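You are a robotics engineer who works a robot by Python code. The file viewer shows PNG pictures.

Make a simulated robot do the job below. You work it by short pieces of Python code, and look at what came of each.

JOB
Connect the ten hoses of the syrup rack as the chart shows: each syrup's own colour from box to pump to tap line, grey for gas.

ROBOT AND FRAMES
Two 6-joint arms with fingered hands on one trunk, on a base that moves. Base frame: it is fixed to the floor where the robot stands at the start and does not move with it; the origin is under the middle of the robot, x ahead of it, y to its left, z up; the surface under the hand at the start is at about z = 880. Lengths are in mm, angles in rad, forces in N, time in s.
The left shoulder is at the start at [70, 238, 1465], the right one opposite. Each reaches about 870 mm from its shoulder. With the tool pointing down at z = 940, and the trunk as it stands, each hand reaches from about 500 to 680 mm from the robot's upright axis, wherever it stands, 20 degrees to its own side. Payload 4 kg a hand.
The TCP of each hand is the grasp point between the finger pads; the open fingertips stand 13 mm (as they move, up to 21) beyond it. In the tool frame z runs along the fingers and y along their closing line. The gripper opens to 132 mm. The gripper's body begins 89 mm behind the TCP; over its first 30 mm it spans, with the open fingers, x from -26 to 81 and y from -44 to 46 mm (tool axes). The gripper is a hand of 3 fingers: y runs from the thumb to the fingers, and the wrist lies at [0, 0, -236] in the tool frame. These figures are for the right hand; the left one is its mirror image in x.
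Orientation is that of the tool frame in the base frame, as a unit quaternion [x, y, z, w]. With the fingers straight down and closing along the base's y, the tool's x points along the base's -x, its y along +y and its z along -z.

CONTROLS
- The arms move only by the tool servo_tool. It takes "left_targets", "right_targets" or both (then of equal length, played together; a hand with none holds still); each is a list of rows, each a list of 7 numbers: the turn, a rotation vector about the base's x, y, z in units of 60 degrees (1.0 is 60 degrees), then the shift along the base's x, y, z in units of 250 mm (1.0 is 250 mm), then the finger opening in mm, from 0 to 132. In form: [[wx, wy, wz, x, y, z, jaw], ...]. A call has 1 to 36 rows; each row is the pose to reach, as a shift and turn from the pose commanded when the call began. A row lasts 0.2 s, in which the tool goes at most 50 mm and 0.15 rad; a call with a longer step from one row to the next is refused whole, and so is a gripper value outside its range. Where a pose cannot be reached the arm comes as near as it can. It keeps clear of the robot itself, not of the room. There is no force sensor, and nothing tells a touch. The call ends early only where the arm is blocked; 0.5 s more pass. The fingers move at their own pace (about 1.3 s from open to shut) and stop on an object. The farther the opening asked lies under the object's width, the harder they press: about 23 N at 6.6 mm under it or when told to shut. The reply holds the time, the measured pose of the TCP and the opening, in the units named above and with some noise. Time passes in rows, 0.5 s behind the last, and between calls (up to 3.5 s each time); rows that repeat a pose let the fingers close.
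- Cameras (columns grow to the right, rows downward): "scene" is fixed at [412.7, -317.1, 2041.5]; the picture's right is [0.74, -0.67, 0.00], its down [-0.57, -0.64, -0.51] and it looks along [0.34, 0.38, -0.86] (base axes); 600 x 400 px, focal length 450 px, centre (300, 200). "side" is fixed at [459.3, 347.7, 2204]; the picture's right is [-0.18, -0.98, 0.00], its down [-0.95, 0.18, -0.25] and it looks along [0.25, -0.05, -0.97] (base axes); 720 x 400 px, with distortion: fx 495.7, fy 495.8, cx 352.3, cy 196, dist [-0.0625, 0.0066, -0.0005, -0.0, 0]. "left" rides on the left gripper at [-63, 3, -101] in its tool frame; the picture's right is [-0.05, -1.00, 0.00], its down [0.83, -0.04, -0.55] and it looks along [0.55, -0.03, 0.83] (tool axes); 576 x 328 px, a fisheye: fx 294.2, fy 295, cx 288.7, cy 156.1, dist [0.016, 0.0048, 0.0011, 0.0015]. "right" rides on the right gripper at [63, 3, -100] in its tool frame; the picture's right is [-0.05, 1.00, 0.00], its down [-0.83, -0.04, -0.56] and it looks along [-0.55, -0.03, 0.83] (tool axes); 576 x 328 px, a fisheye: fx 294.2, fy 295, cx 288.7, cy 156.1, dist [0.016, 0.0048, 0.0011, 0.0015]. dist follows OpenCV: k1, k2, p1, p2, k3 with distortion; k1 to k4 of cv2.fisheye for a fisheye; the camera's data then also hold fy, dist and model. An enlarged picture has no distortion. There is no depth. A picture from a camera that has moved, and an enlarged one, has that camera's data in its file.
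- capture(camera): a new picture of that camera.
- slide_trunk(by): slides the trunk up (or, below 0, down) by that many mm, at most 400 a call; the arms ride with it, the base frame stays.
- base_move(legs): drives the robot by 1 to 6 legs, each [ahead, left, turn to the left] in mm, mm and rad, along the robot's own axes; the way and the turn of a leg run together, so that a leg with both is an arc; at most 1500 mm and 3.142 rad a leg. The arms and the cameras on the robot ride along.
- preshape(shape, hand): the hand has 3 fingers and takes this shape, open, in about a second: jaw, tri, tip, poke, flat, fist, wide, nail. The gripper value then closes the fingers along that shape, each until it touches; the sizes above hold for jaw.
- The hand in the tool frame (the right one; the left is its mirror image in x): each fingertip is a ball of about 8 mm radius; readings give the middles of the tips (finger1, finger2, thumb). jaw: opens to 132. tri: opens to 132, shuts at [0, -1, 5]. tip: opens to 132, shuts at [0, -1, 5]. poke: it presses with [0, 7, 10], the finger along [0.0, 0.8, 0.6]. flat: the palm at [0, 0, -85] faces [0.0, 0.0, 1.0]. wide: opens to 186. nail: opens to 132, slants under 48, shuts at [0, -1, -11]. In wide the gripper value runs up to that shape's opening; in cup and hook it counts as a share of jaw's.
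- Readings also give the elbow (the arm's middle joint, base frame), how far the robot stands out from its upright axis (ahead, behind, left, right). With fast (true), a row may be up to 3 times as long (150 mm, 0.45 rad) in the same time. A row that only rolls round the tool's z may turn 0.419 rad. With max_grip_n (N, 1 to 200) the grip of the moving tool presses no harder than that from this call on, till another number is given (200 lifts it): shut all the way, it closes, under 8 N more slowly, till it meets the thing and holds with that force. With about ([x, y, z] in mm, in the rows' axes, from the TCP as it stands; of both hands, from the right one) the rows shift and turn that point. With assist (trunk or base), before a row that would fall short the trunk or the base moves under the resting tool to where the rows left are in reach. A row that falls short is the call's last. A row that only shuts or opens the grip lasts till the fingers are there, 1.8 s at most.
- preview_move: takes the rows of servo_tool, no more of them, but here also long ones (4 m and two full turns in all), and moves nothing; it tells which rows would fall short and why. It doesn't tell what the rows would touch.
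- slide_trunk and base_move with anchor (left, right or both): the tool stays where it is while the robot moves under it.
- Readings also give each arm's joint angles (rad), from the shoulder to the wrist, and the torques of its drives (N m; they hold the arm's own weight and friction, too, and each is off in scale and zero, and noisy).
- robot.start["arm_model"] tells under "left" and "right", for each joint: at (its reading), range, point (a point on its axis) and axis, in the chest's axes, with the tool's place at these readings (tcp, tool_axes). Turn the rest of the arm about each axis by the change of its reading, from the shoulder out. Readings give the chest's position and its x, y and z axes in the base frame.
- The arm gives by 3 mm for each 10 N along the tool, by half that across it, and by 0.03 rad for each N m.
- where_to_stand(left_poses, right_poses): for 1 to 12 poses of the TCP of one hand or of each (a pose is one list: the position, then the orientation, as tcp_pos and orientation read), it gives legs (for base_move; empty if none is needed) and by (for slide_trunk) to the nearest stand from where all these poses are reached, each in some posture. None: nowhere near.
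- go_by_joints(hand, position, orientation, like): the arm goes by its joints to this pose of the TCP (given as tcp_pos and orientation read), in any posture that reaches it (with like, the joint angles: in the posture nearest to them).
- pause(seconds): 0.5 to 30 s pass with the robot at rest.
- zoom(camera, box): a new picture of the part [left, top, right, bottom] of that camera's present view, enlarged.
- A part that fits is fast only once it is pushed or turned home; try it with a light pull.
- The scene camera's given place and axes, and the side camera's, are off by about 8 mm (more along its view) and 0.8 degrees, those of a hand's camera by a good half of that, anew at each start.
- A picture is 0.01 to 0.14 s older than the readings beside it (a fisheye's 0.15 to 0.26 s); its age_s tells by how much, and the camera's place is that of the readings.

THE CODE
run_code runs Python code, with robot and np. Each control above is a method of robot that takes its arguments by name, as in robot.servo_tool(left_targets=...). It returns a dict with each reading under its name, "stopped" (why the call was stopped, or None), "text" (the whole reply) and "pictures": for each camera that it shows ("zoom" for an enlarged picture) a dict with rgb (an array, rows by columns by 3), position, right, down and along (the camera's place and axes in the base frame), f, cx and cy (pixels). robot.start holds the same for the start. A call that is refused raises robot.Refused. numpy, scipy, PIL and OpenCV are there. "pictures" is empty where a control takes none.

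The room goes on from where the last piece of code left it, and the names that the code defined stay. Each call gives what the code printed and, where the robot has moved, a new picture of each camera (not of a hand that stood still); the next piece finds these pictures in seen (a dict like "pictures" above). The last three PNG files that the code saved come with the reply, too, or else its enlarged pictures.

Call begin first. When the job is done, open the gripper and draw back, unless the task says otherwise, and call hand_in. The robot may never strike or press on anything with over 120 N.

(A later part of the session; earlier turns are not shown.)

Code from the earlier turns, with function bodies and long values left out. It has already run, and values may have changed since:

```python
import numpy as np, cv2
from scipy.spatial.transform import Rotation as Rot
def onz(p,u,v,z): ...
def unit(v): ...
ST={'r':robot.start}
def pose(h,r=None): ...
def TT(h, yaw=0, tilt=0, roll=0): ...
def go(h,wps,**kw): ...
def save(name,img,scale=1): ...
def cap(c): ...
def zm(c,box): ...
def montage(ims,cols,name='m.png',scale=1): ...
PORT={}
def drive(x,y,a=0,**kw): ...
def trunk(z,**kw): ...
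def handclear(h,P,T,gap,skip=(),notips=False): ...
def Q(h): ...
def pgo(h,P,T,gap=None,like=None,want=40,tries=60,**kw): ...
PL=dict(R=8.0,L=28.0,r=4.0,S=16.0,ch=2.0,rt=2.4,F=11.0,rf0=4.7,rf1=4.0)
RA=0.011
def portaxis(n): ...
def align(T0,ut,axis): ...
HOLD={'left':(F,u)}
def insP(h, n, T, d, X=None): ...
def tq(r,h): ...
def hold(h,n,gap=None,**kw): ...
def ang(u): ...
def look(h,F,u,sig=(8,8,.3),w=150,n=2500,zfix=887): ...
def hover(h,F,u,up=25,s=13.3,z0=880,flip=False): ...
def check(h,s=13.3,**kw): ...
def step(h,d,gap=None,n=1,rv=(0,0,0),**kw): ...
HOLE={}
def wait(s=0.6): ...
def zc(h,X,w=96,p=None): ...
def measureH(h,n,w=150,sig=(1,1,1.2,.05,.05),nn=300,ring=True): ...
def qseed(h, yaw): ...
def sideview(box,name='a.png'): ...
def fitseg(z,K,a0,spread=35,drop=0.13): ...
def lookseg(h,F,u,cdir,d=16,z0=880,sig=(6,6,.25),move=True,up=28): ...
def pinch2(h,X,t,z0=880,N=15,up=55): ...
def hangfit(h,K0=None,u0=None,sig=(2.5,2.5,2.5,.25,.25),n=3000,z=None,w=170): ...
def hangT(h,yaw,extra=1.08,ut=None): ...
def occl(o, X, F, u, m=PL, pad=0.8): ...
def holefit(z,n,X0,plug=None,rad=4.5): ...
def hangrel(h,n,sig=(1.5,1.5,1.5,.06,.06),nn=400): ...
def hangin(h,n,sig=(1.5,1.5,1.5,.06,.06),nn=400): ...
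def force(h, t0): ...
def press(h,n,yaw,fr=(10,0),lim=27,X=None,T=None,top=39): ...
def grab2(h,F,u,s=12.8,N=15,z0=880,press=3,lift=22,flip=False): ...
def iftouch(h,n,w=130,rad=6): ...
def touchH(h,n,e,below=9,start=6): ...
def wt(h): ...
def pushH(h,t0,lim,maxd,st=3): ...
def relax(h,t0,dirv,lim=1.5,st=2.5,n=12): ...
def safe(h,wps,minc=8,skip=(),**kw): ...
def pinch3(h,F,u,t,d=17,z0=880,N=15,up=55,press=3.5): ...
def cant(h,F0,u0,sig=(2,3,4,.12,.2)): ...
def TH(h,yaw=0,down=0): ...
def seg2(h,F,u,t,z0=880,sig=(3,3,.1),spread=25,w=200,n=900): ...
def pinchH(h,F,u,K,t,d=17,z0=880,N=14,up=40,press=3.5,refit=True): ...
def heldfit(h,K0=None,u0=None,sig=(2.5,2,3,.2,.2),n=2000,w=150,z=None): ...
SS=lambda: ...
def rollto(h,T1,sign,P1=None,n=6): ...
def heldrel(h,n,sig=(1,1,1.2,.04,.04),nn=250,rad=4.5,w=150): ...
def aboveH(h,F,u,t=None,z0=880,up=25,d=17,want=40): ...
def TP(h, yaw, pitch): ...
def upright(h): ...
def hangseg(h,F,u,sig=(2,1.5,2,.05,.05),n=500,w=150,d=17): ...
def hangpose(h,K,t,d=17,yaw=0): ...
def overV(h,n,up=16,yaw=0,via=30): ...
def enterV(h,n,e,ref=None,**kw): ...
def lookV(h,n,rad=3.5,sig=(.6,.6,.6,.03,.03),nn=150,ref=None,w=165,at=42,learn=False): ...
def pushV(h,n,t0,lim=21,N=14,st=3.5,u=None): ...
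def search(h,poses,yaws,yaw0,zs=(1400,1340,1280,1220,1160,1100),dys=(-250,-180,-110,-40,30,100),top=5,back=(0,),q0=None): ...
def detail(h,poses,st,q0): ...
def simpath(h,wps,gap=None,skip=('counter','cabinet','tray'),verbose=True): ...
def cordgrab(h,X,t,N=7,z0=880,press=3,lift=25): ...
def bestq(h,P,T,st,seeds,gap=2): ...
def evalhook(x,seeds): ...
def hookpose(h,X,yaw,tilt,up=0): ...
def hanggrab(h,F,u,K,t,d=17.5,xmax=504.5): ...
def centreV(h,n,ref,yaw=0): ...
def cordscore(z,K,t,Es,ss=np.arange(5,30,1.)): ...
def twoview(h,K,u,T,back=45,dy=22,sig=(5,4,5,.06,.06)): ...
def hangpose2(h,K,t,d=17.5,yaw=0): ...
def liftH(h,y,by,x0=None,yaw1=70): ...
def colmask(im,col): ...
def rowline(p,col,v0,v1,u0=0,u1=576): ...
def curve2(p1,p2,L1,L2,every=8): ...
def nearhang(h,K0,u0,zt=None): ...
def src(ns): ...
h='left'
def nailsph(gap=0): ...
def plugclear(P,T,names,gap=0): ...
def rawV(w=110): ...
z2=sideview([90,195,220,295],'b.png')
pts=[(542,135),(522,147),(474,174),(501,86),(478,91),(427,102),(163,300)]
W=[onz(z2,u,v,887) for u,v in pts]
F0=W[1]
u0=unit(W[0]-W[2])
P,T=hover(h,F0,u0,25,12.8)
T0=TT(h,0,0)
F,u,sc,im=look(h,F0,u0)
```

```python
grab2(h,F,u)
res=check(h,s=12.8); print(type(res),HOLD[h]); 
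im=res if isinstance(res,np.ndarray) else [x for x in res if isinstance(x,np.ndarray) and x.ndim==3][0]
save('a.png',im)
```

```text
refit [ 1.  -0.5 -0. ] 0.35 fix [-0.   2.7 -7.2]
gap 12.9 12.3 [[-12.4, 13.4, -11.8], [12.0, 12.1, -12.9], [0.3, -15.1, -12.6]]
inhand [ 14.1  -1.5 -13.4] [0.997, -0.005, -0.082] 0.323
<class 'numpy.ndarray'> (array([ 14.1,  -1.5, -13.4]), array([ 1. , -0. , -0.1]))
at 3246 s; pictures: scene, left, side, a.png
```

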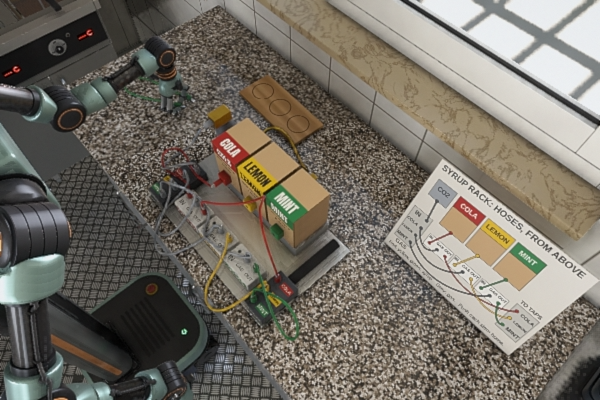

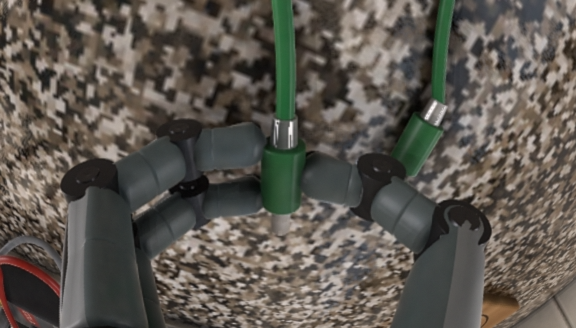

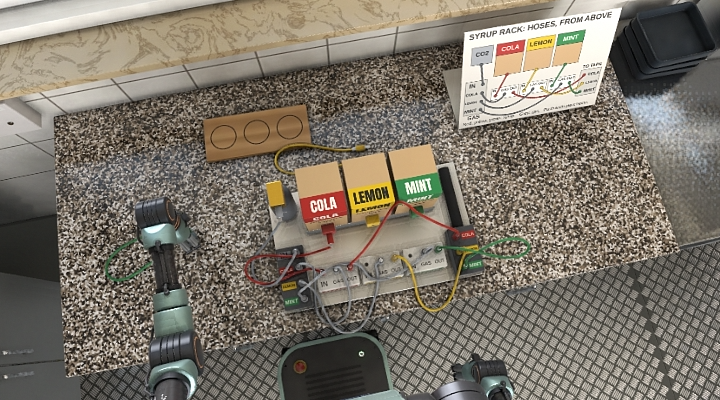

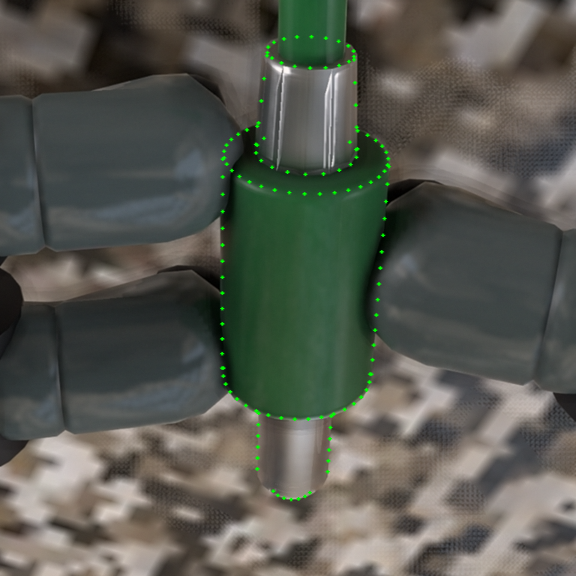

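```python
y=735
trunk(1490); P,T=pose(h); print(P)
wps=[([785,y,1050],TP(h,-35,20)),([775,y,1140],TP(h,0,50))]
print(simpath(h,wps)); safe(h,wps,step=25); a=cap('left')['rgb']
drive(0,y-290,0,anchor='left')
wps=[([660,y,1330],TP(h,0,70)),([600,y,1480],TP(h,0,85))]
r=simpath(h,wps); assert r and r[0]>.05
safe(h,wps,step=20); wait(1); b=cap('left')['rgb']
im=check(h,s=14); montage([a,b],2,'a.png'); save('b.png',im); print(pose(h)[0],Q(h))
```

```text
[786.5 731.  985.4]
simpath margin 0.22 jump 0.08 clear (190.2, 'co2', [12.0, 45.0, -38.0]) end [-0.04, 0.27, 0.0, 2.08, 0.2, -1.16, -1.44]
(np.float64(0.22210795712743148), 190.2)
base [-1.2, 446.0, -0.014] None
simpath margin 0.16 jump 0.1 clear (205.1, 'co2', [-12.0, 45.0, -38.0]) end [0.4, 0.51, 0.0, 2.35, 0.23, -1.23, -1.19]
inhand [ 14.1  -1.8 -12.7] [0.997, -0.008, -0.076] 0.332
[ 597.4  735.6 1480.3] [ 0.4  0.5  0.   2.4  0.2 -1.3 -1.2]
at 3266 s; pictures: scene, right, left, side, a.png, b.png
```

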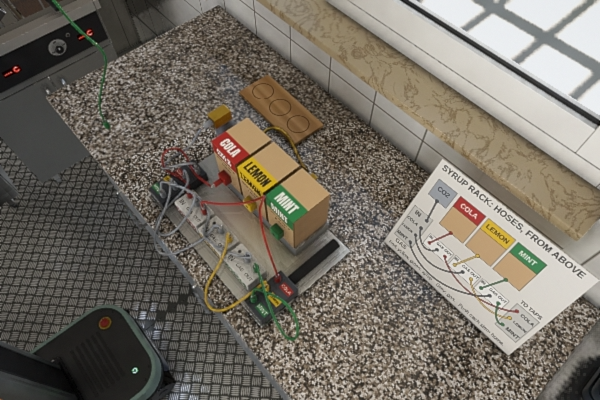

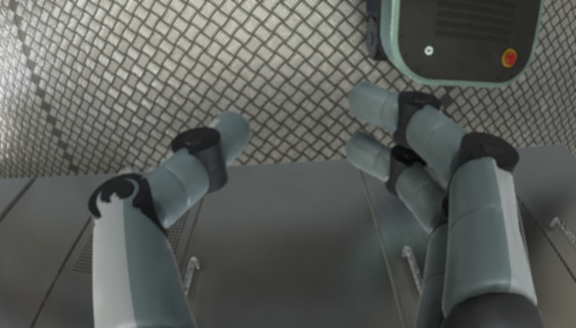

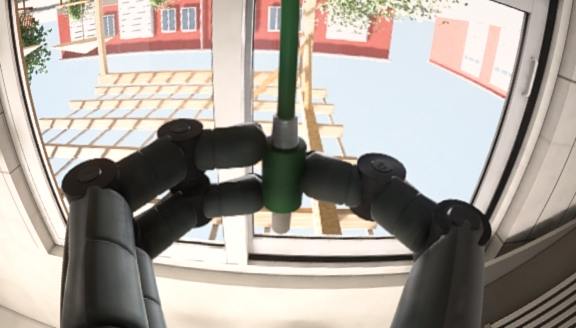

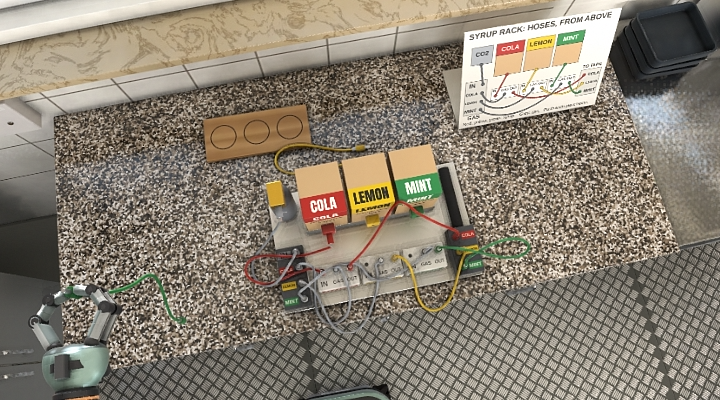

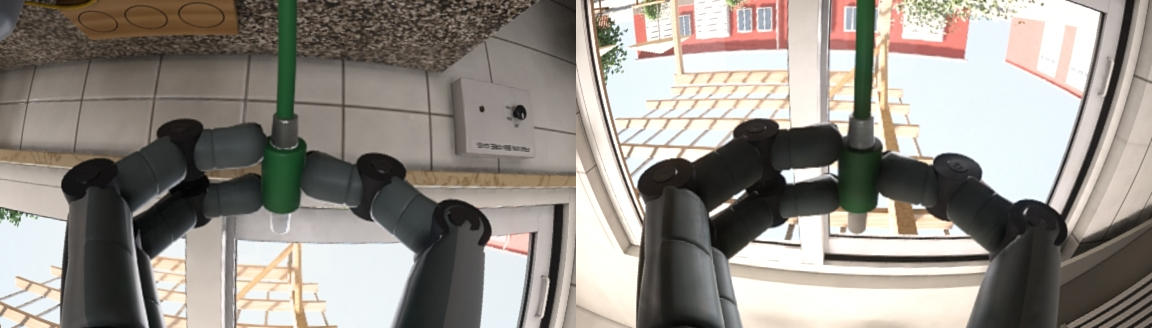

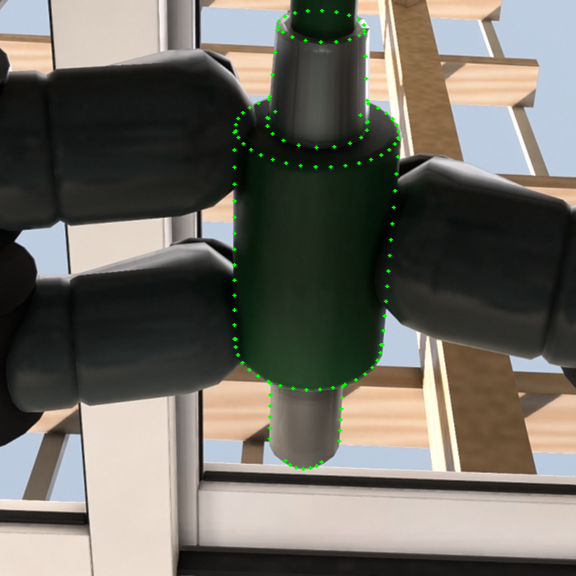

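```python
drive(-130,446,0); drive(-235,400,0); drive(-235,-165,0); wait(1.5); P,T=pose(h); print(P)
y=125
wps=[([385,y,1340],TP(h,0,68)),([385,y,1200],TP(h,0,40)),([350,y,1060],TP(h,0,5))]
r=simpath(h,wps); assert r and r[0]>.05
safe(h,wps,step=20); wait(2)
im=check(h,s=14); save('b.png',im); print(pose(h)[0],Q(h))
```

```text
base [-127.4, 445.8, -0.015] None
base [-236.4, 397.4, -0.019] None
base [-235.7, -171.3, -0.016] None
[ 365.1  120.7 1480.3]
simpath margin 0.16 jump 0.1 clear (219.5, 'taps', [12.0, 8.0, 4.0]) end [0.51, 0.15, 0.0, 1.37, 0.14, -1.79, -1.59]
inhand [ 13.8  -1.7 -12.8] [0.993, -0.001, -0.115] 0.303
[ 350.1  123.8 1059.1] [ 0.5  0.2  0.   1.4  0.1 -1.8 -1.6]
at 3286 s; pictures: scene, right, left, side, b.png
```

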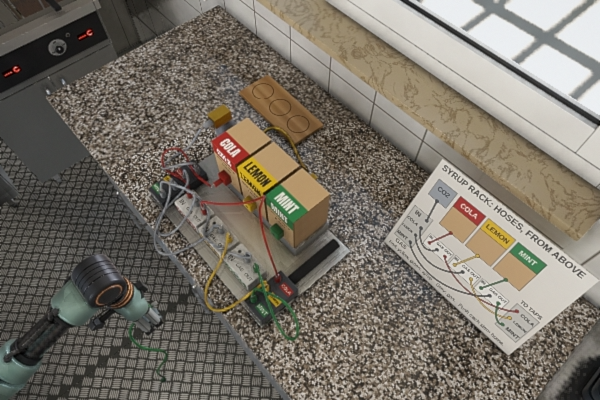

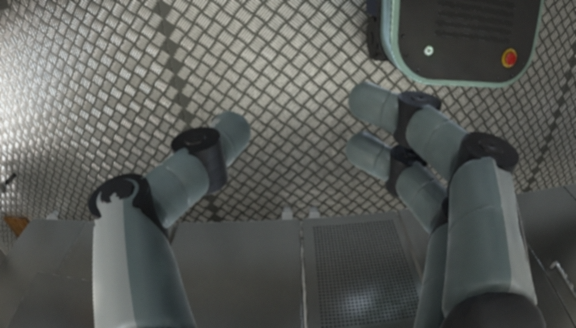

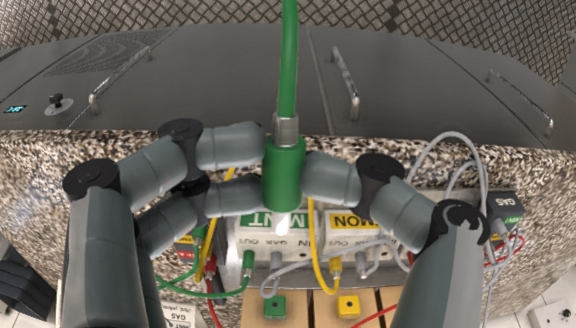

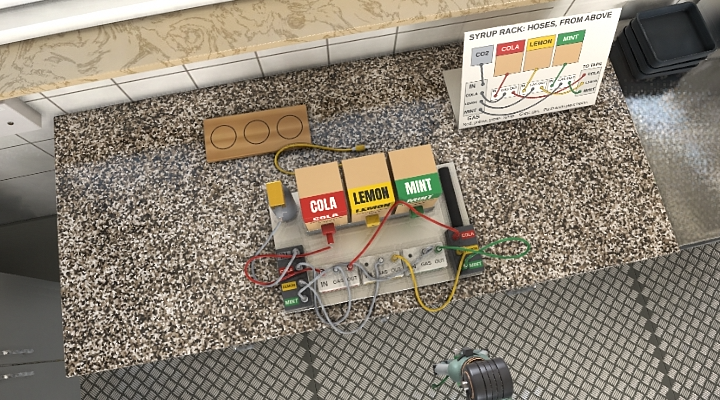

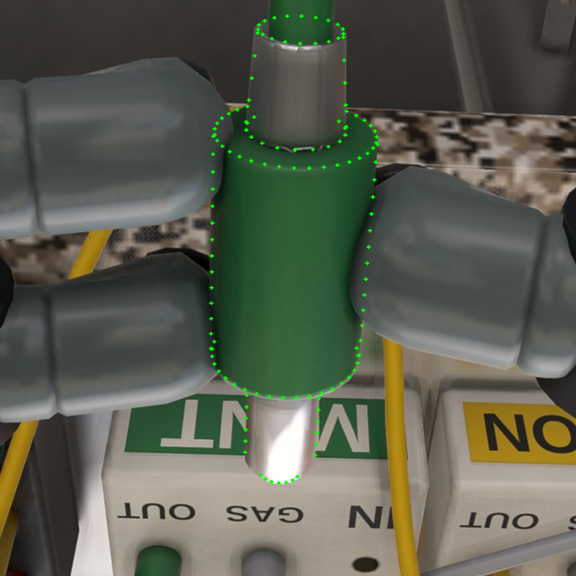

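```python
n='boxM'
go(h,[([335,108,1050],TP(h,0,3))],step=10)
drive(-80,-171,0); a=cap('left')['rgb']; s1=cap('scene')['rgb']
drive(40,-171,0); wait(1); print(pose(h)[0]); 
z=zm('scene',[160,150,360,380]); save('a.png',z['pictures']['zoom']['rgb'] if 'pictures' in z else z['rgb'])
im=check(h,s=14); save('b.png',im)
```

```text
base [-78.0, -164.4, -0.009] None
base [35.9, -172.8, -0.014] None
[ 602.4  103.6 1049.9]
inhand [ 14.1  -1.7 -12.4] [0.992, -0.006, -0.123] 0.306
at 3302 s; pictures: scene, right, left, side, a.png, b.png
```

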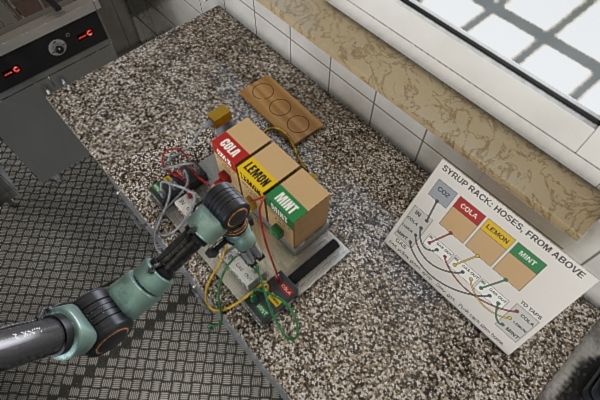

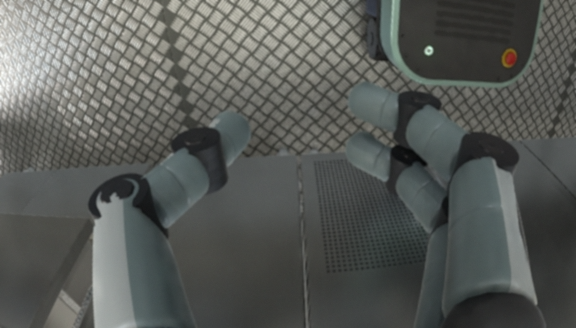

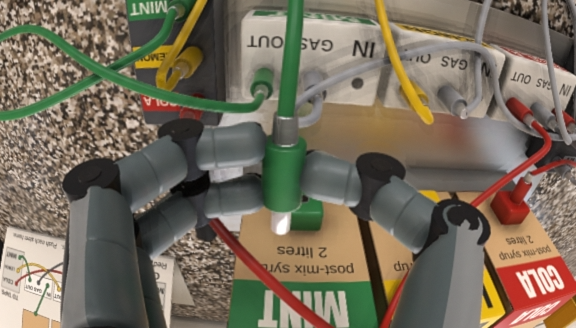

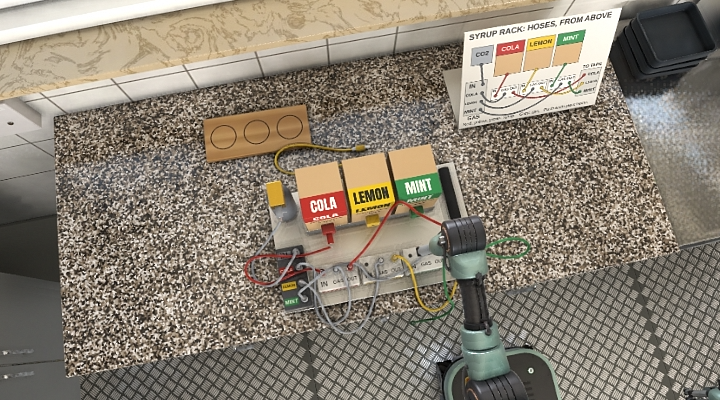

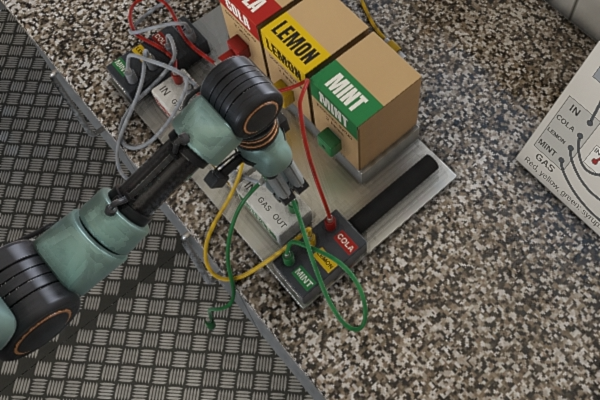

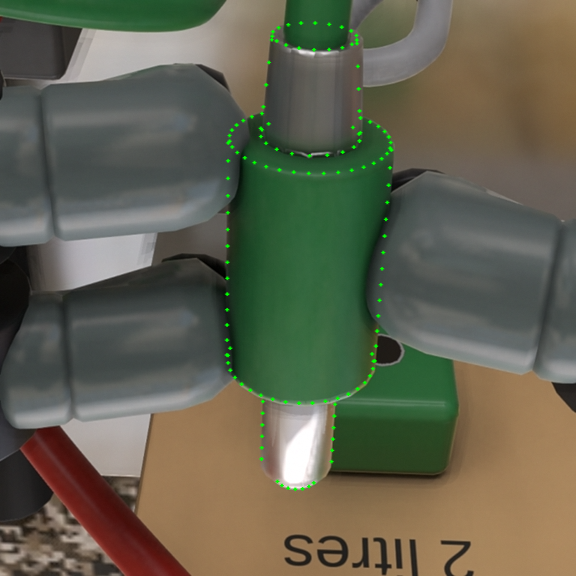

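```python
drive(85,-172,0); print(pose(h)[0]); wait(.5); t0=tq(ST['r'],h)
T=align(TT(h,0,0),HOLD[h][1],portaxis(n)); print(np.degrees(Rot.from_matrix(T@TT(h,0,0).T).as_rotvec()))
T=Rot.from_rotvec([0,np.radians(3.5),0]).as_matrix()@TT(h,0.6,0)
P=insP(h,n,T,14); print(P,handclear(h,P,T,12))
wps=[([P[0]-5,106,1010],T)]; simpath(h,wps); go(h,wps,step=10); a=cap('left')['rgb']; print(force(h,t0))
go(h,[([P[0],108,975],T)],step=8); b=cap('left')['rgb']; print(force(h,t0))
go(h,[(P,T)],step=6); print(force(h,t0)); c=cap('left')['rgb']
montage([a,b,c],2,'a.png'); res=measureH(h,n); print([type(x) for x in res]); save('b.png',[x for x in res if isinstance(x,np.ndarray) and x.ndim==3][0])
```

```text
base [83.1, -173.5, -0.014] None
[ 655.   104.9 1048.3]
[-0.1  7.1  0.3]
[659.8 123.1 958.8] (5.3, 'boxes', [45.0, 0.0, -150.0])
simpath margin 0.21 jump 0.11 clear (36.3, 'boxM', [12.0, 8.0, 4.0]) end [0.57, 0.1, 0.0, 1.11, 0.09, -1.75, -1.59]
[ 0.2  0.5 -2.1]
[ 0.3 -0.4 -1. ]
[ 0.3 -0.7 -2. ]
ring r 4.427 0.62 dX [0.1 2.1 0.8]
F [ 14.   -1.9 -12.5] u [0.994, -0.005, -0.111] 0.26 | ring 0.92 dX [0.  2.1 0.8] hole-tip [array([12.4,  0.3,  2.2]), array([12.5,  0.3,  2.2])] if touching [ 0.  -0.2 15. ] tilt [-0.   0.3  2.8]
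[<class 'list'>, <class 'numpy.ndarray'>, <class 'numpy.ndarray'>, <class 'dict'>]
at 3313 s; pictures: scene, right, left, side, a.png, b.png
```

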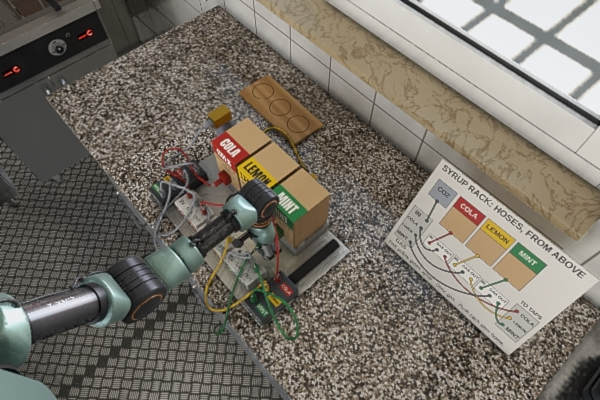

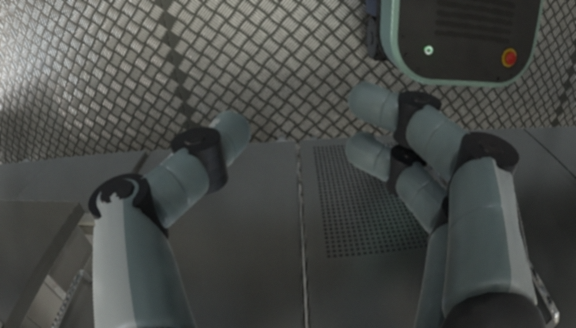

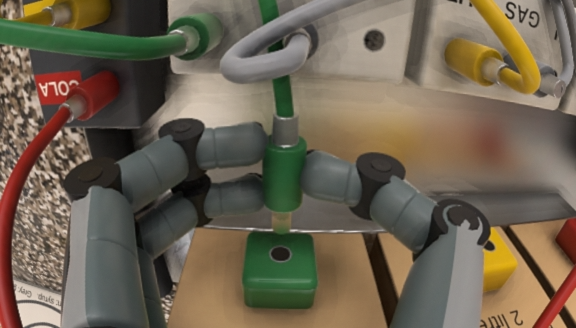

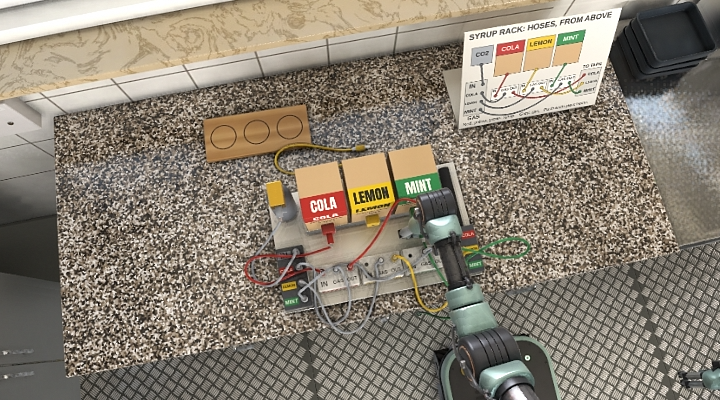

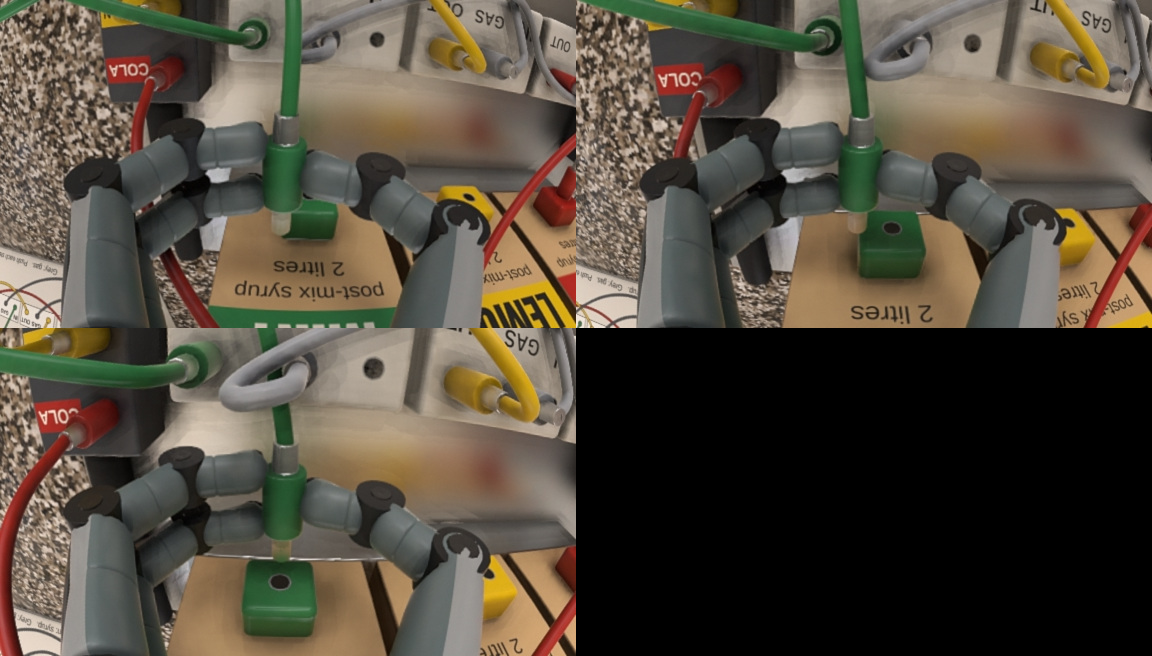

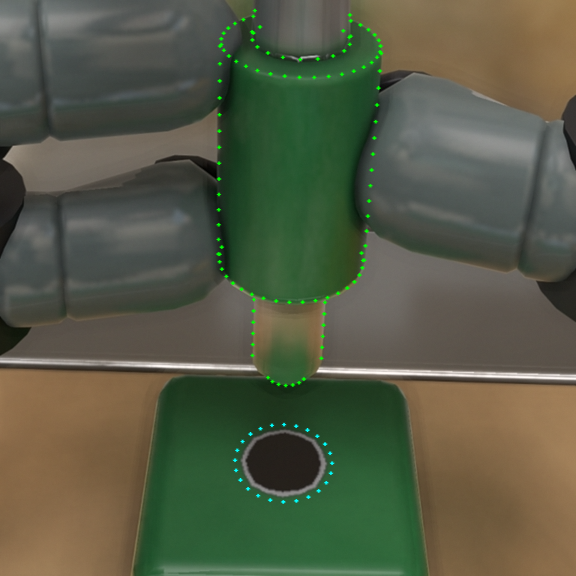

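```python
HOLE[n]=PORT[n]+[0,2.1,.8]
step(h,[6,-8.5,2],n=4); wait(.5); step(h,[1.5,0,0],n=2); wait(.3); t0=tq(ST['r'],h)
for i in range(8):
    step(h,[1.4,0,0],n=2); f=force(h,t0); print(i,f,pose(h)[0])
    if f[0]<-2.2: break
wv,k,s,im,X,tip=iftouch(h,n); save('a.png',im)
```

```text
Traceback (most recent call last):
  File "code405", line 2, in <module>
    step(h,[6,-8.5,2],n=4); wait(.5); step(h,[1.5,0,0],n=2); wait(.3); t0=tq(ST['r'],h)
                                                             ~~~~^^^^
  File "code68", line 4, in wait
    def wait(s=0.6): return upd(robot.pause(seconds=s))
                                ~~~~~~~~~~~^^^^^^^^^^^
Refused: 0.3 is not a number from 0.5 to 30
at 3316 s; pictures: scene, left, side
```

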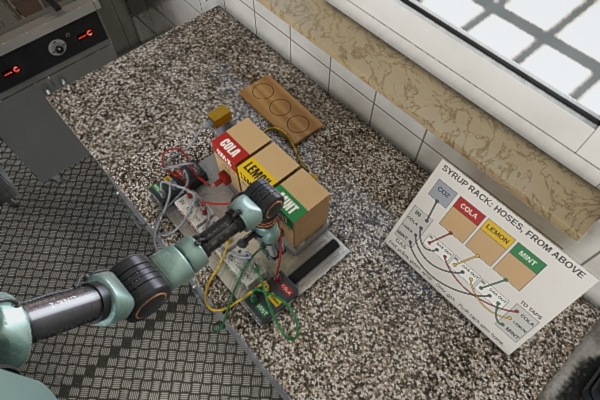

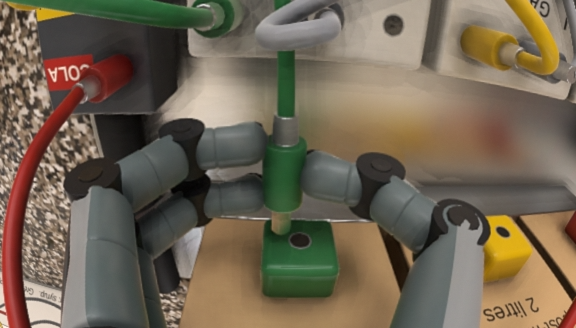

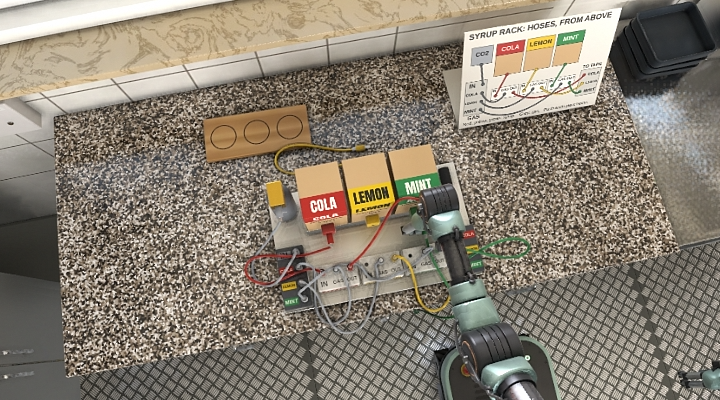

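```python
wait(.5); t0=tq(ST['r'],h); ims=[]
for i in range(7):
    step(h,[1.4,0,0],n=2); f=force(h,t0); print(i,f,pose(h)[0])
    if f[0]<-2.2: break
wv,k,s,im,X,tip=iftouch(h,n); save('a.png',im); print(X,tip)
```

```text
0 [-0.4  0.2  1. ] [670.3 115.2 959. ]
1 [ 0.1 -0.4  1.1] [672.  116.5 959. ]
2 [-0.4  0.2  0.3] [672.8 117.9 960.2]
3 [-0.   0.  -0.8] [673.3 116.3 958.8]
4 [-0.4 -0.2  0.1] [674.5 114.9 959.6]
5 [-0.4 -0.4 -0.3] [675.8 116.3 959.7]
6 [-1.3 -0.2 -0.6] [677.1 115.2 959. ]
  touch-offset [-0.1, 9.08, -1.99] gap -2.6 F [ 14.   -1.9 -12.5] u [0.994, 0.002, -0.11] 0.241 ring 0.44 0.85
[704.6 126.2 971.6] [707.3 117.5 970.9]
at 3322 s; pictures: scene, left, side, a.png
```

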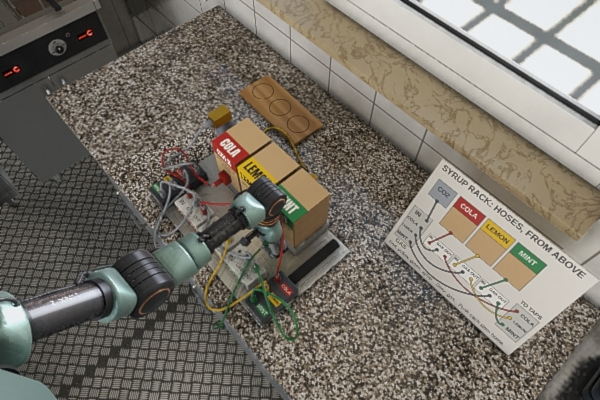

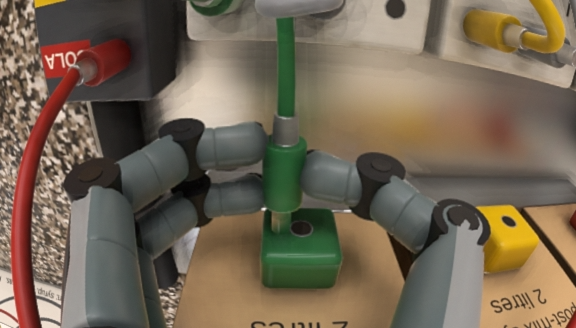

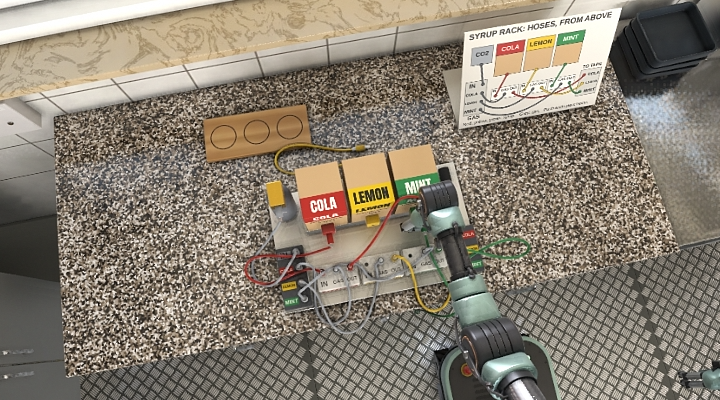

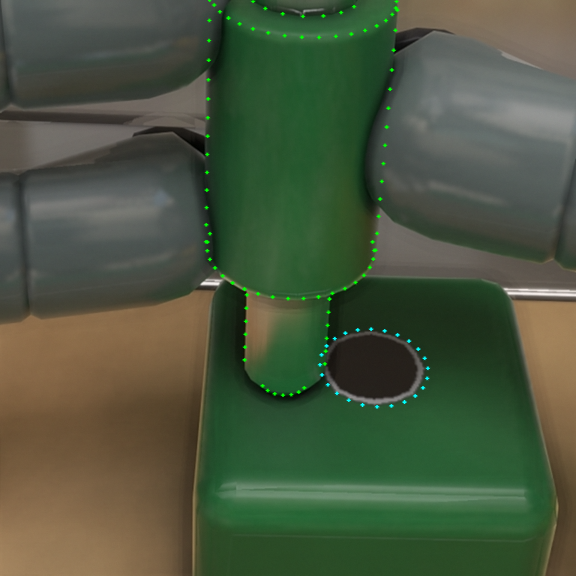

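```python
step(h,[1.2,0,0],n=2); f=force(h,t0); print(f,pose(h)[0])
wv,k,s,im,X,tip=iftouch(h,n); save('a.png',im)
```

```text
[-3.  -0.7 -0.6] [677.2 115.6 959.2]
  touch-offset [-0.1, 8.77, -2.1] gap -2.7 F [ 13.9  -1.8 -12.5] u [0.994, 0.002, -0.107] 0.255 ring 0.45 0.82
at 3324 s; pictures: scene, side, a.png
```

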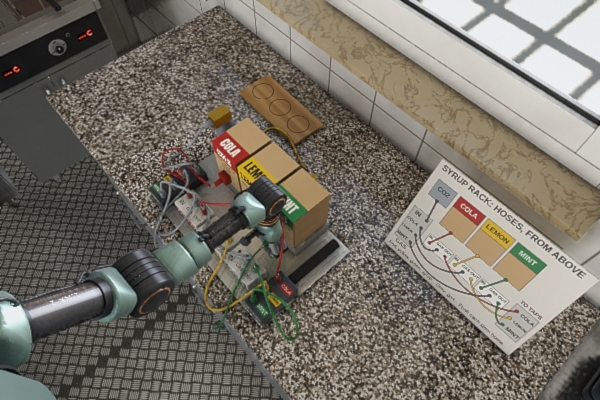

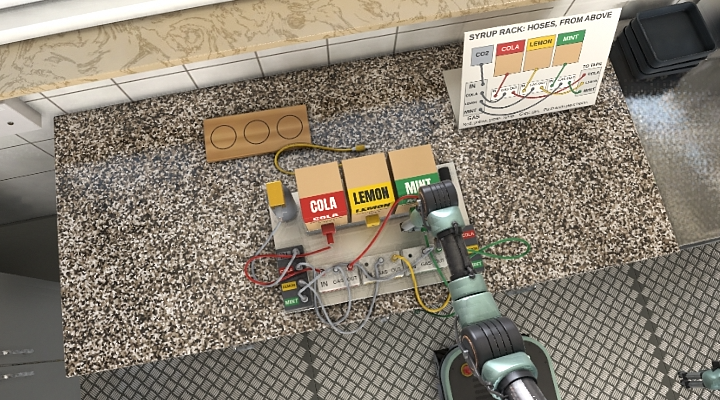

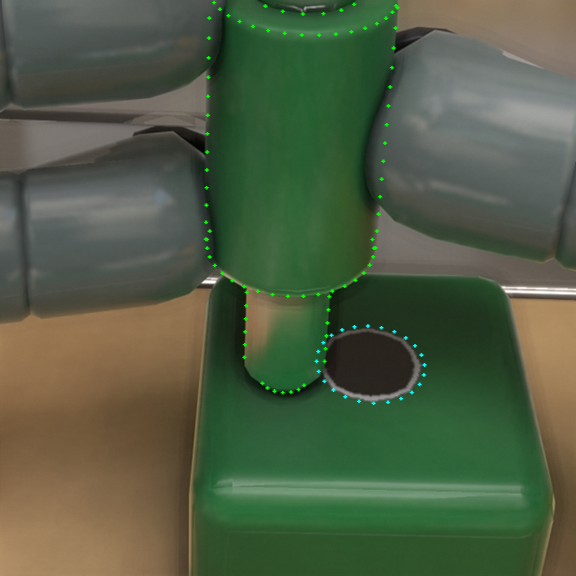

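```python
step(h,[-3.5,0,0],n=2); step(h,[0,8.8,-2.1],n=4); wait(.5)
wv,k,s,im0,X,tip=iftouch(h,n)
step(h,[0,wv[1],0],n=2) if abs(wv[1])>.6 else None
step(h,[2,0,0],n=2); print(force(h,t0),pose(h)[0])
step(h,[2,0,0],n=2); print(force(h,t0),pose(h)[0])
step(h,[2,0,0],n=2); print(force(h,t0),pose(h)[0])
wv,k,s,im,X,tip=iftouch(h,n); montage([im0,im],2,'a.png')
```

```text
touch-offset [-0.0, 0.42, 1.62] gap -2.7 F [ 13.7  -1.8 -12.5] u [0.993, -0.002, -0.117] 0.246 ring 0.46 0.68
[-0.7 -0.7  0.9] [677.5 125.5 956.6]
[-0.4 -0.1 -0.3] [676.9 123.6 956.2]
[-1.6 -0.4  0.5] [679.5 123.8 957.9]
  touch-offset [-0.0, 0.19, -4.48] gap -7.6 F [ 13.8  -1.9 -12.6] u [0.993, -0.009, -0.12] 0.239 ring 0.43 0.65
at 3333 s; pictures: scene, left, side, a.png
```

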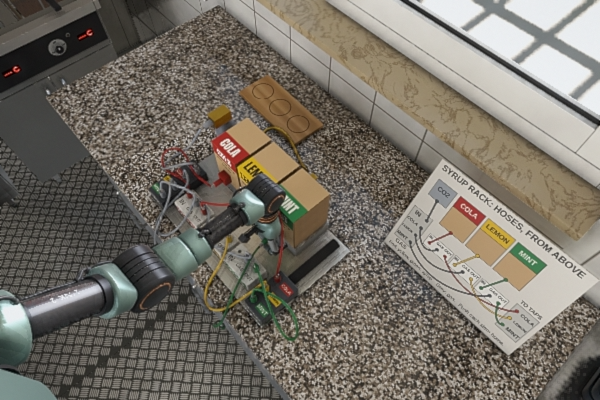

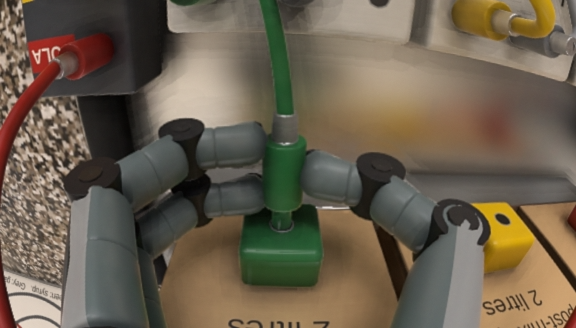

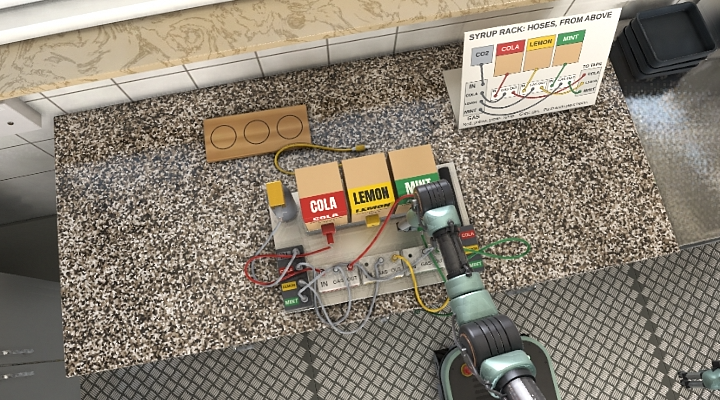

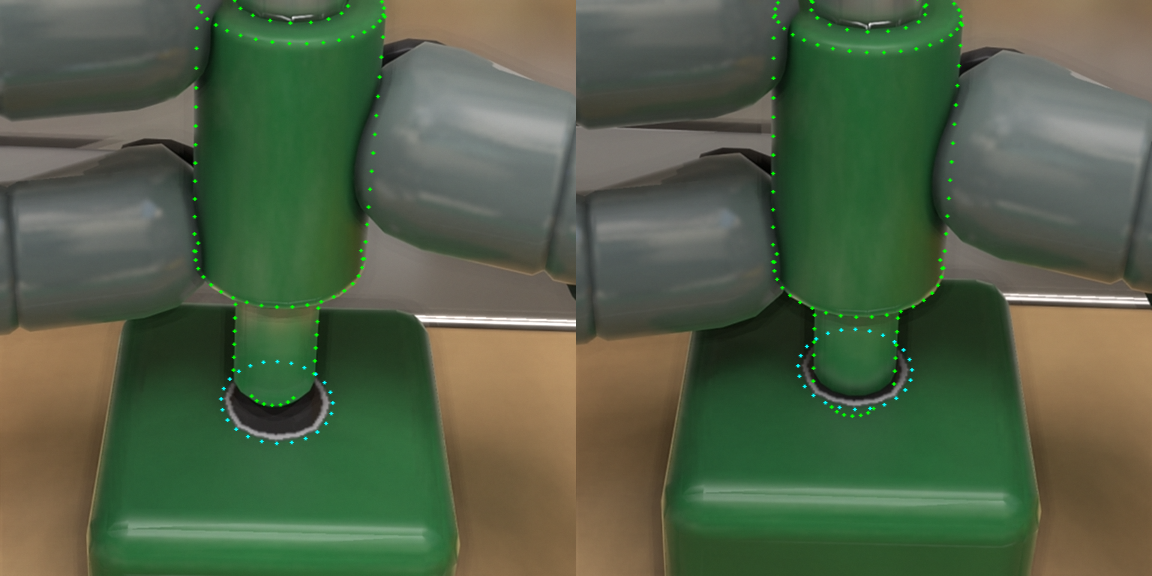

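```python
hold(h,3,gap=0,max_grip_n=23)
pushH(h,t0,8.5,18,st=2.5)
wv,k,s,im,X,tip=iftouch(h,n); save('a.png',im)
```

```text
d 2.5 force [-4.2  0.4  1.6] P [681.6 124.7 957.1]
  d 5.0 force [-7.5  0.2  2.1] P [682.2 125.3 957.5]
  d 7.5 force [-7.  -0.7  1.5] P [686.5 124.5 957.8]
  d 10.0 force [-10.   -0.    2.7] P [687.  124.6 957.9]
  touch-offset [-0.0, 0.44, -11.39] gap -14.1 F [ 13.7  -1.8 -12.5] u [0.993, -0.007, -0.122] 0.195 ring 0.37 0.55
at 3337 s; pictures: scene, left, side, a.png
```

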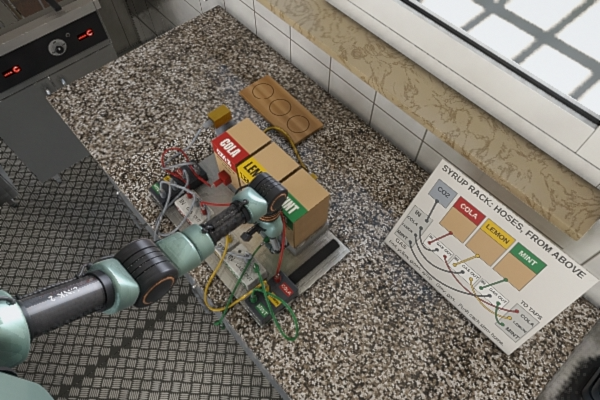

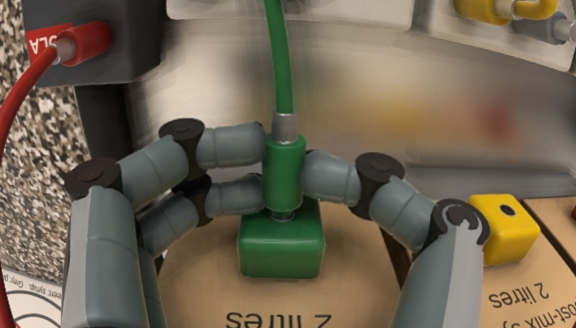

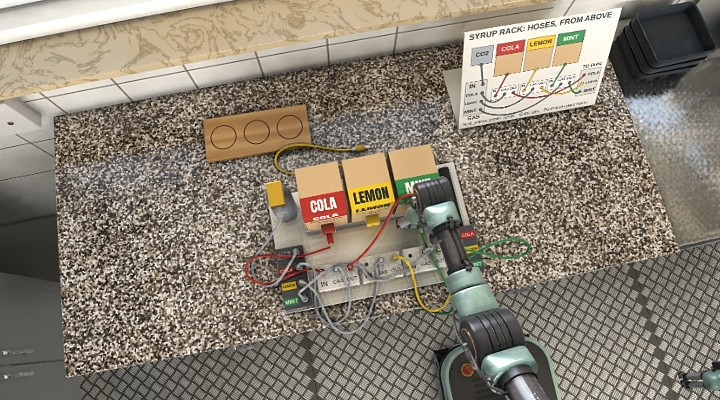

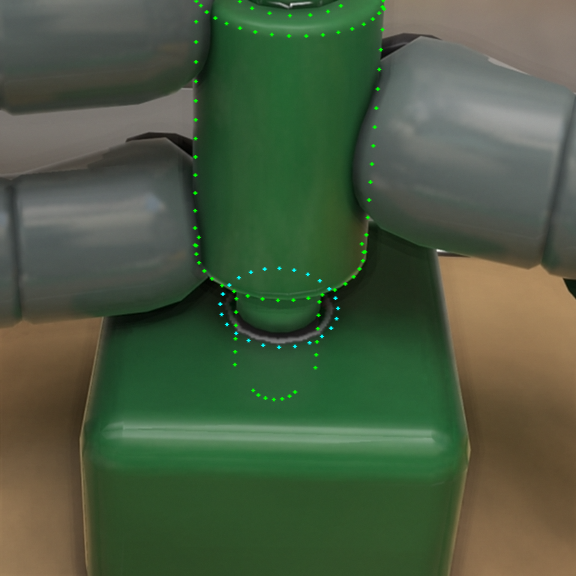

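```python
relax(h,t0,[-1,0,0]); hold(h,4,gap=22); wait(.5)
P,T=pose(h); a=zc(h,P+T@np.array([14,0,-12.]),130)['rgb']
step(h,[-9.5,0,0],n=4,rv=(0,-np.radians(3.5),0)); wait(.5)
P,T=pose(h); b=zc(h,P+T@np.array([14,0,-12.]),130)['rgb']
r=hold(h,6,gap=0,max_grip_n=23); print(r[h+'_fingertips'],force(h,t0))
P,T=pose(h); c=zc(h,P+T@np.array([14,0,-12.]),130)['rgb']
montage([a,b,c],3,'a.png'); print(P)
```

```text
relaxed [-1.3  0.6  0.2]
[[-12.1, 9.8, -11.4], [11.8, 12.1, -10.9], [-0.5, -14.0, -12.2]] [-0.4 -0.6  1.2]
[677.5 124.  956.8]
at 3346 s; pictures: scene, left, side, a.png
```

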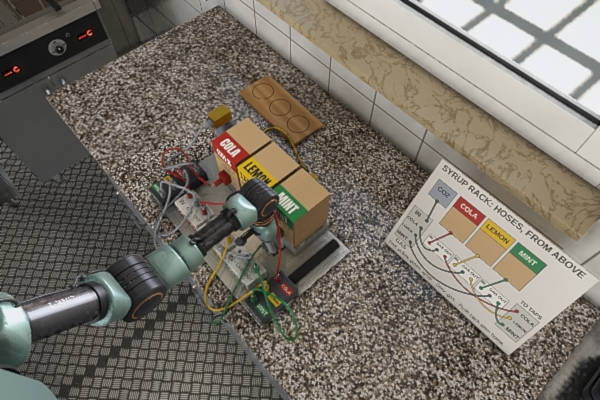

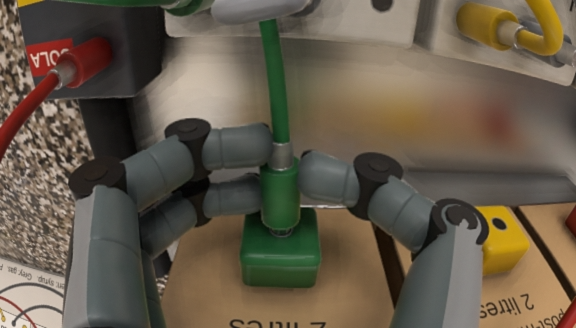

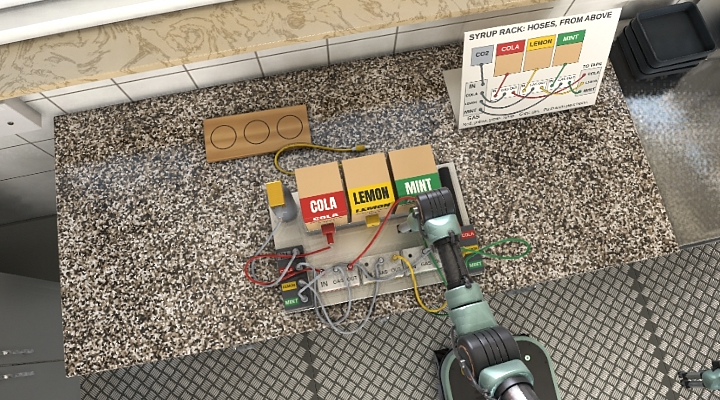

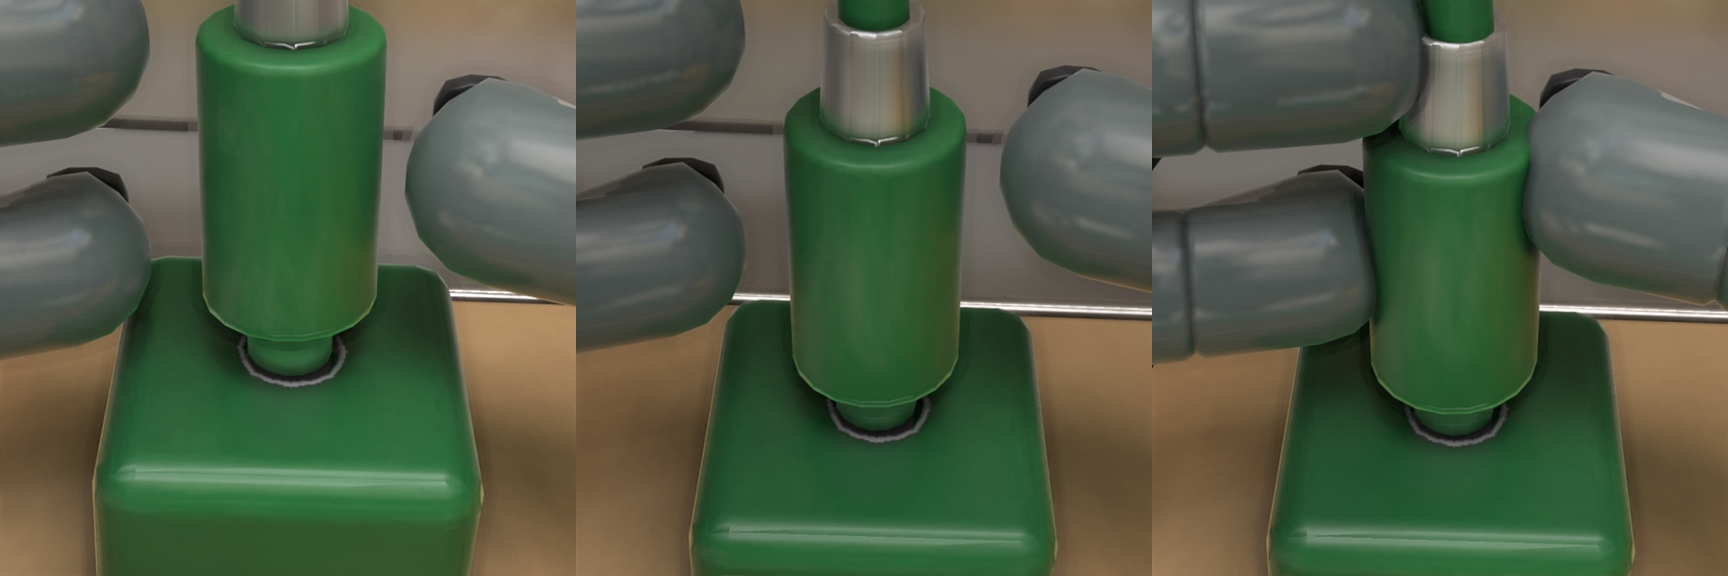

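```python
def pushH2(h,t0,lim,N,st=3.5):
    ims=[]
    for i in range(N):
        step(h,[st,0,0],n=3); wait(.5); f=force(h,t0); P,T=pose(h); print('  ',i,f,P)
        ims.append(zc(h,P+T@np.array([20,0,-12.]),120)['rgb'][::2,::2])
        if np.linalg.norm(f)>lim: break
    return ims
ims=pushH2(h,t0,21,10); montage(ims[-8:],4,'a.png')
```

```text
0 [-4.7  0.1  1.8] [678.  124.  956.7]
   1 [-9.3  0.   3.1] [678.2 124.5 957.4]
   2 [-14.4   0.5   3.6] [678.9 125.4 958. ]
   3 [-19.1   0.7   5.1] [679.3 124.1 956.7]
   4 [-21.3   1.    3.9] [681.1 125.3 955.9]
at 3352 s; pictures: scene, right, left, side, a.png
```

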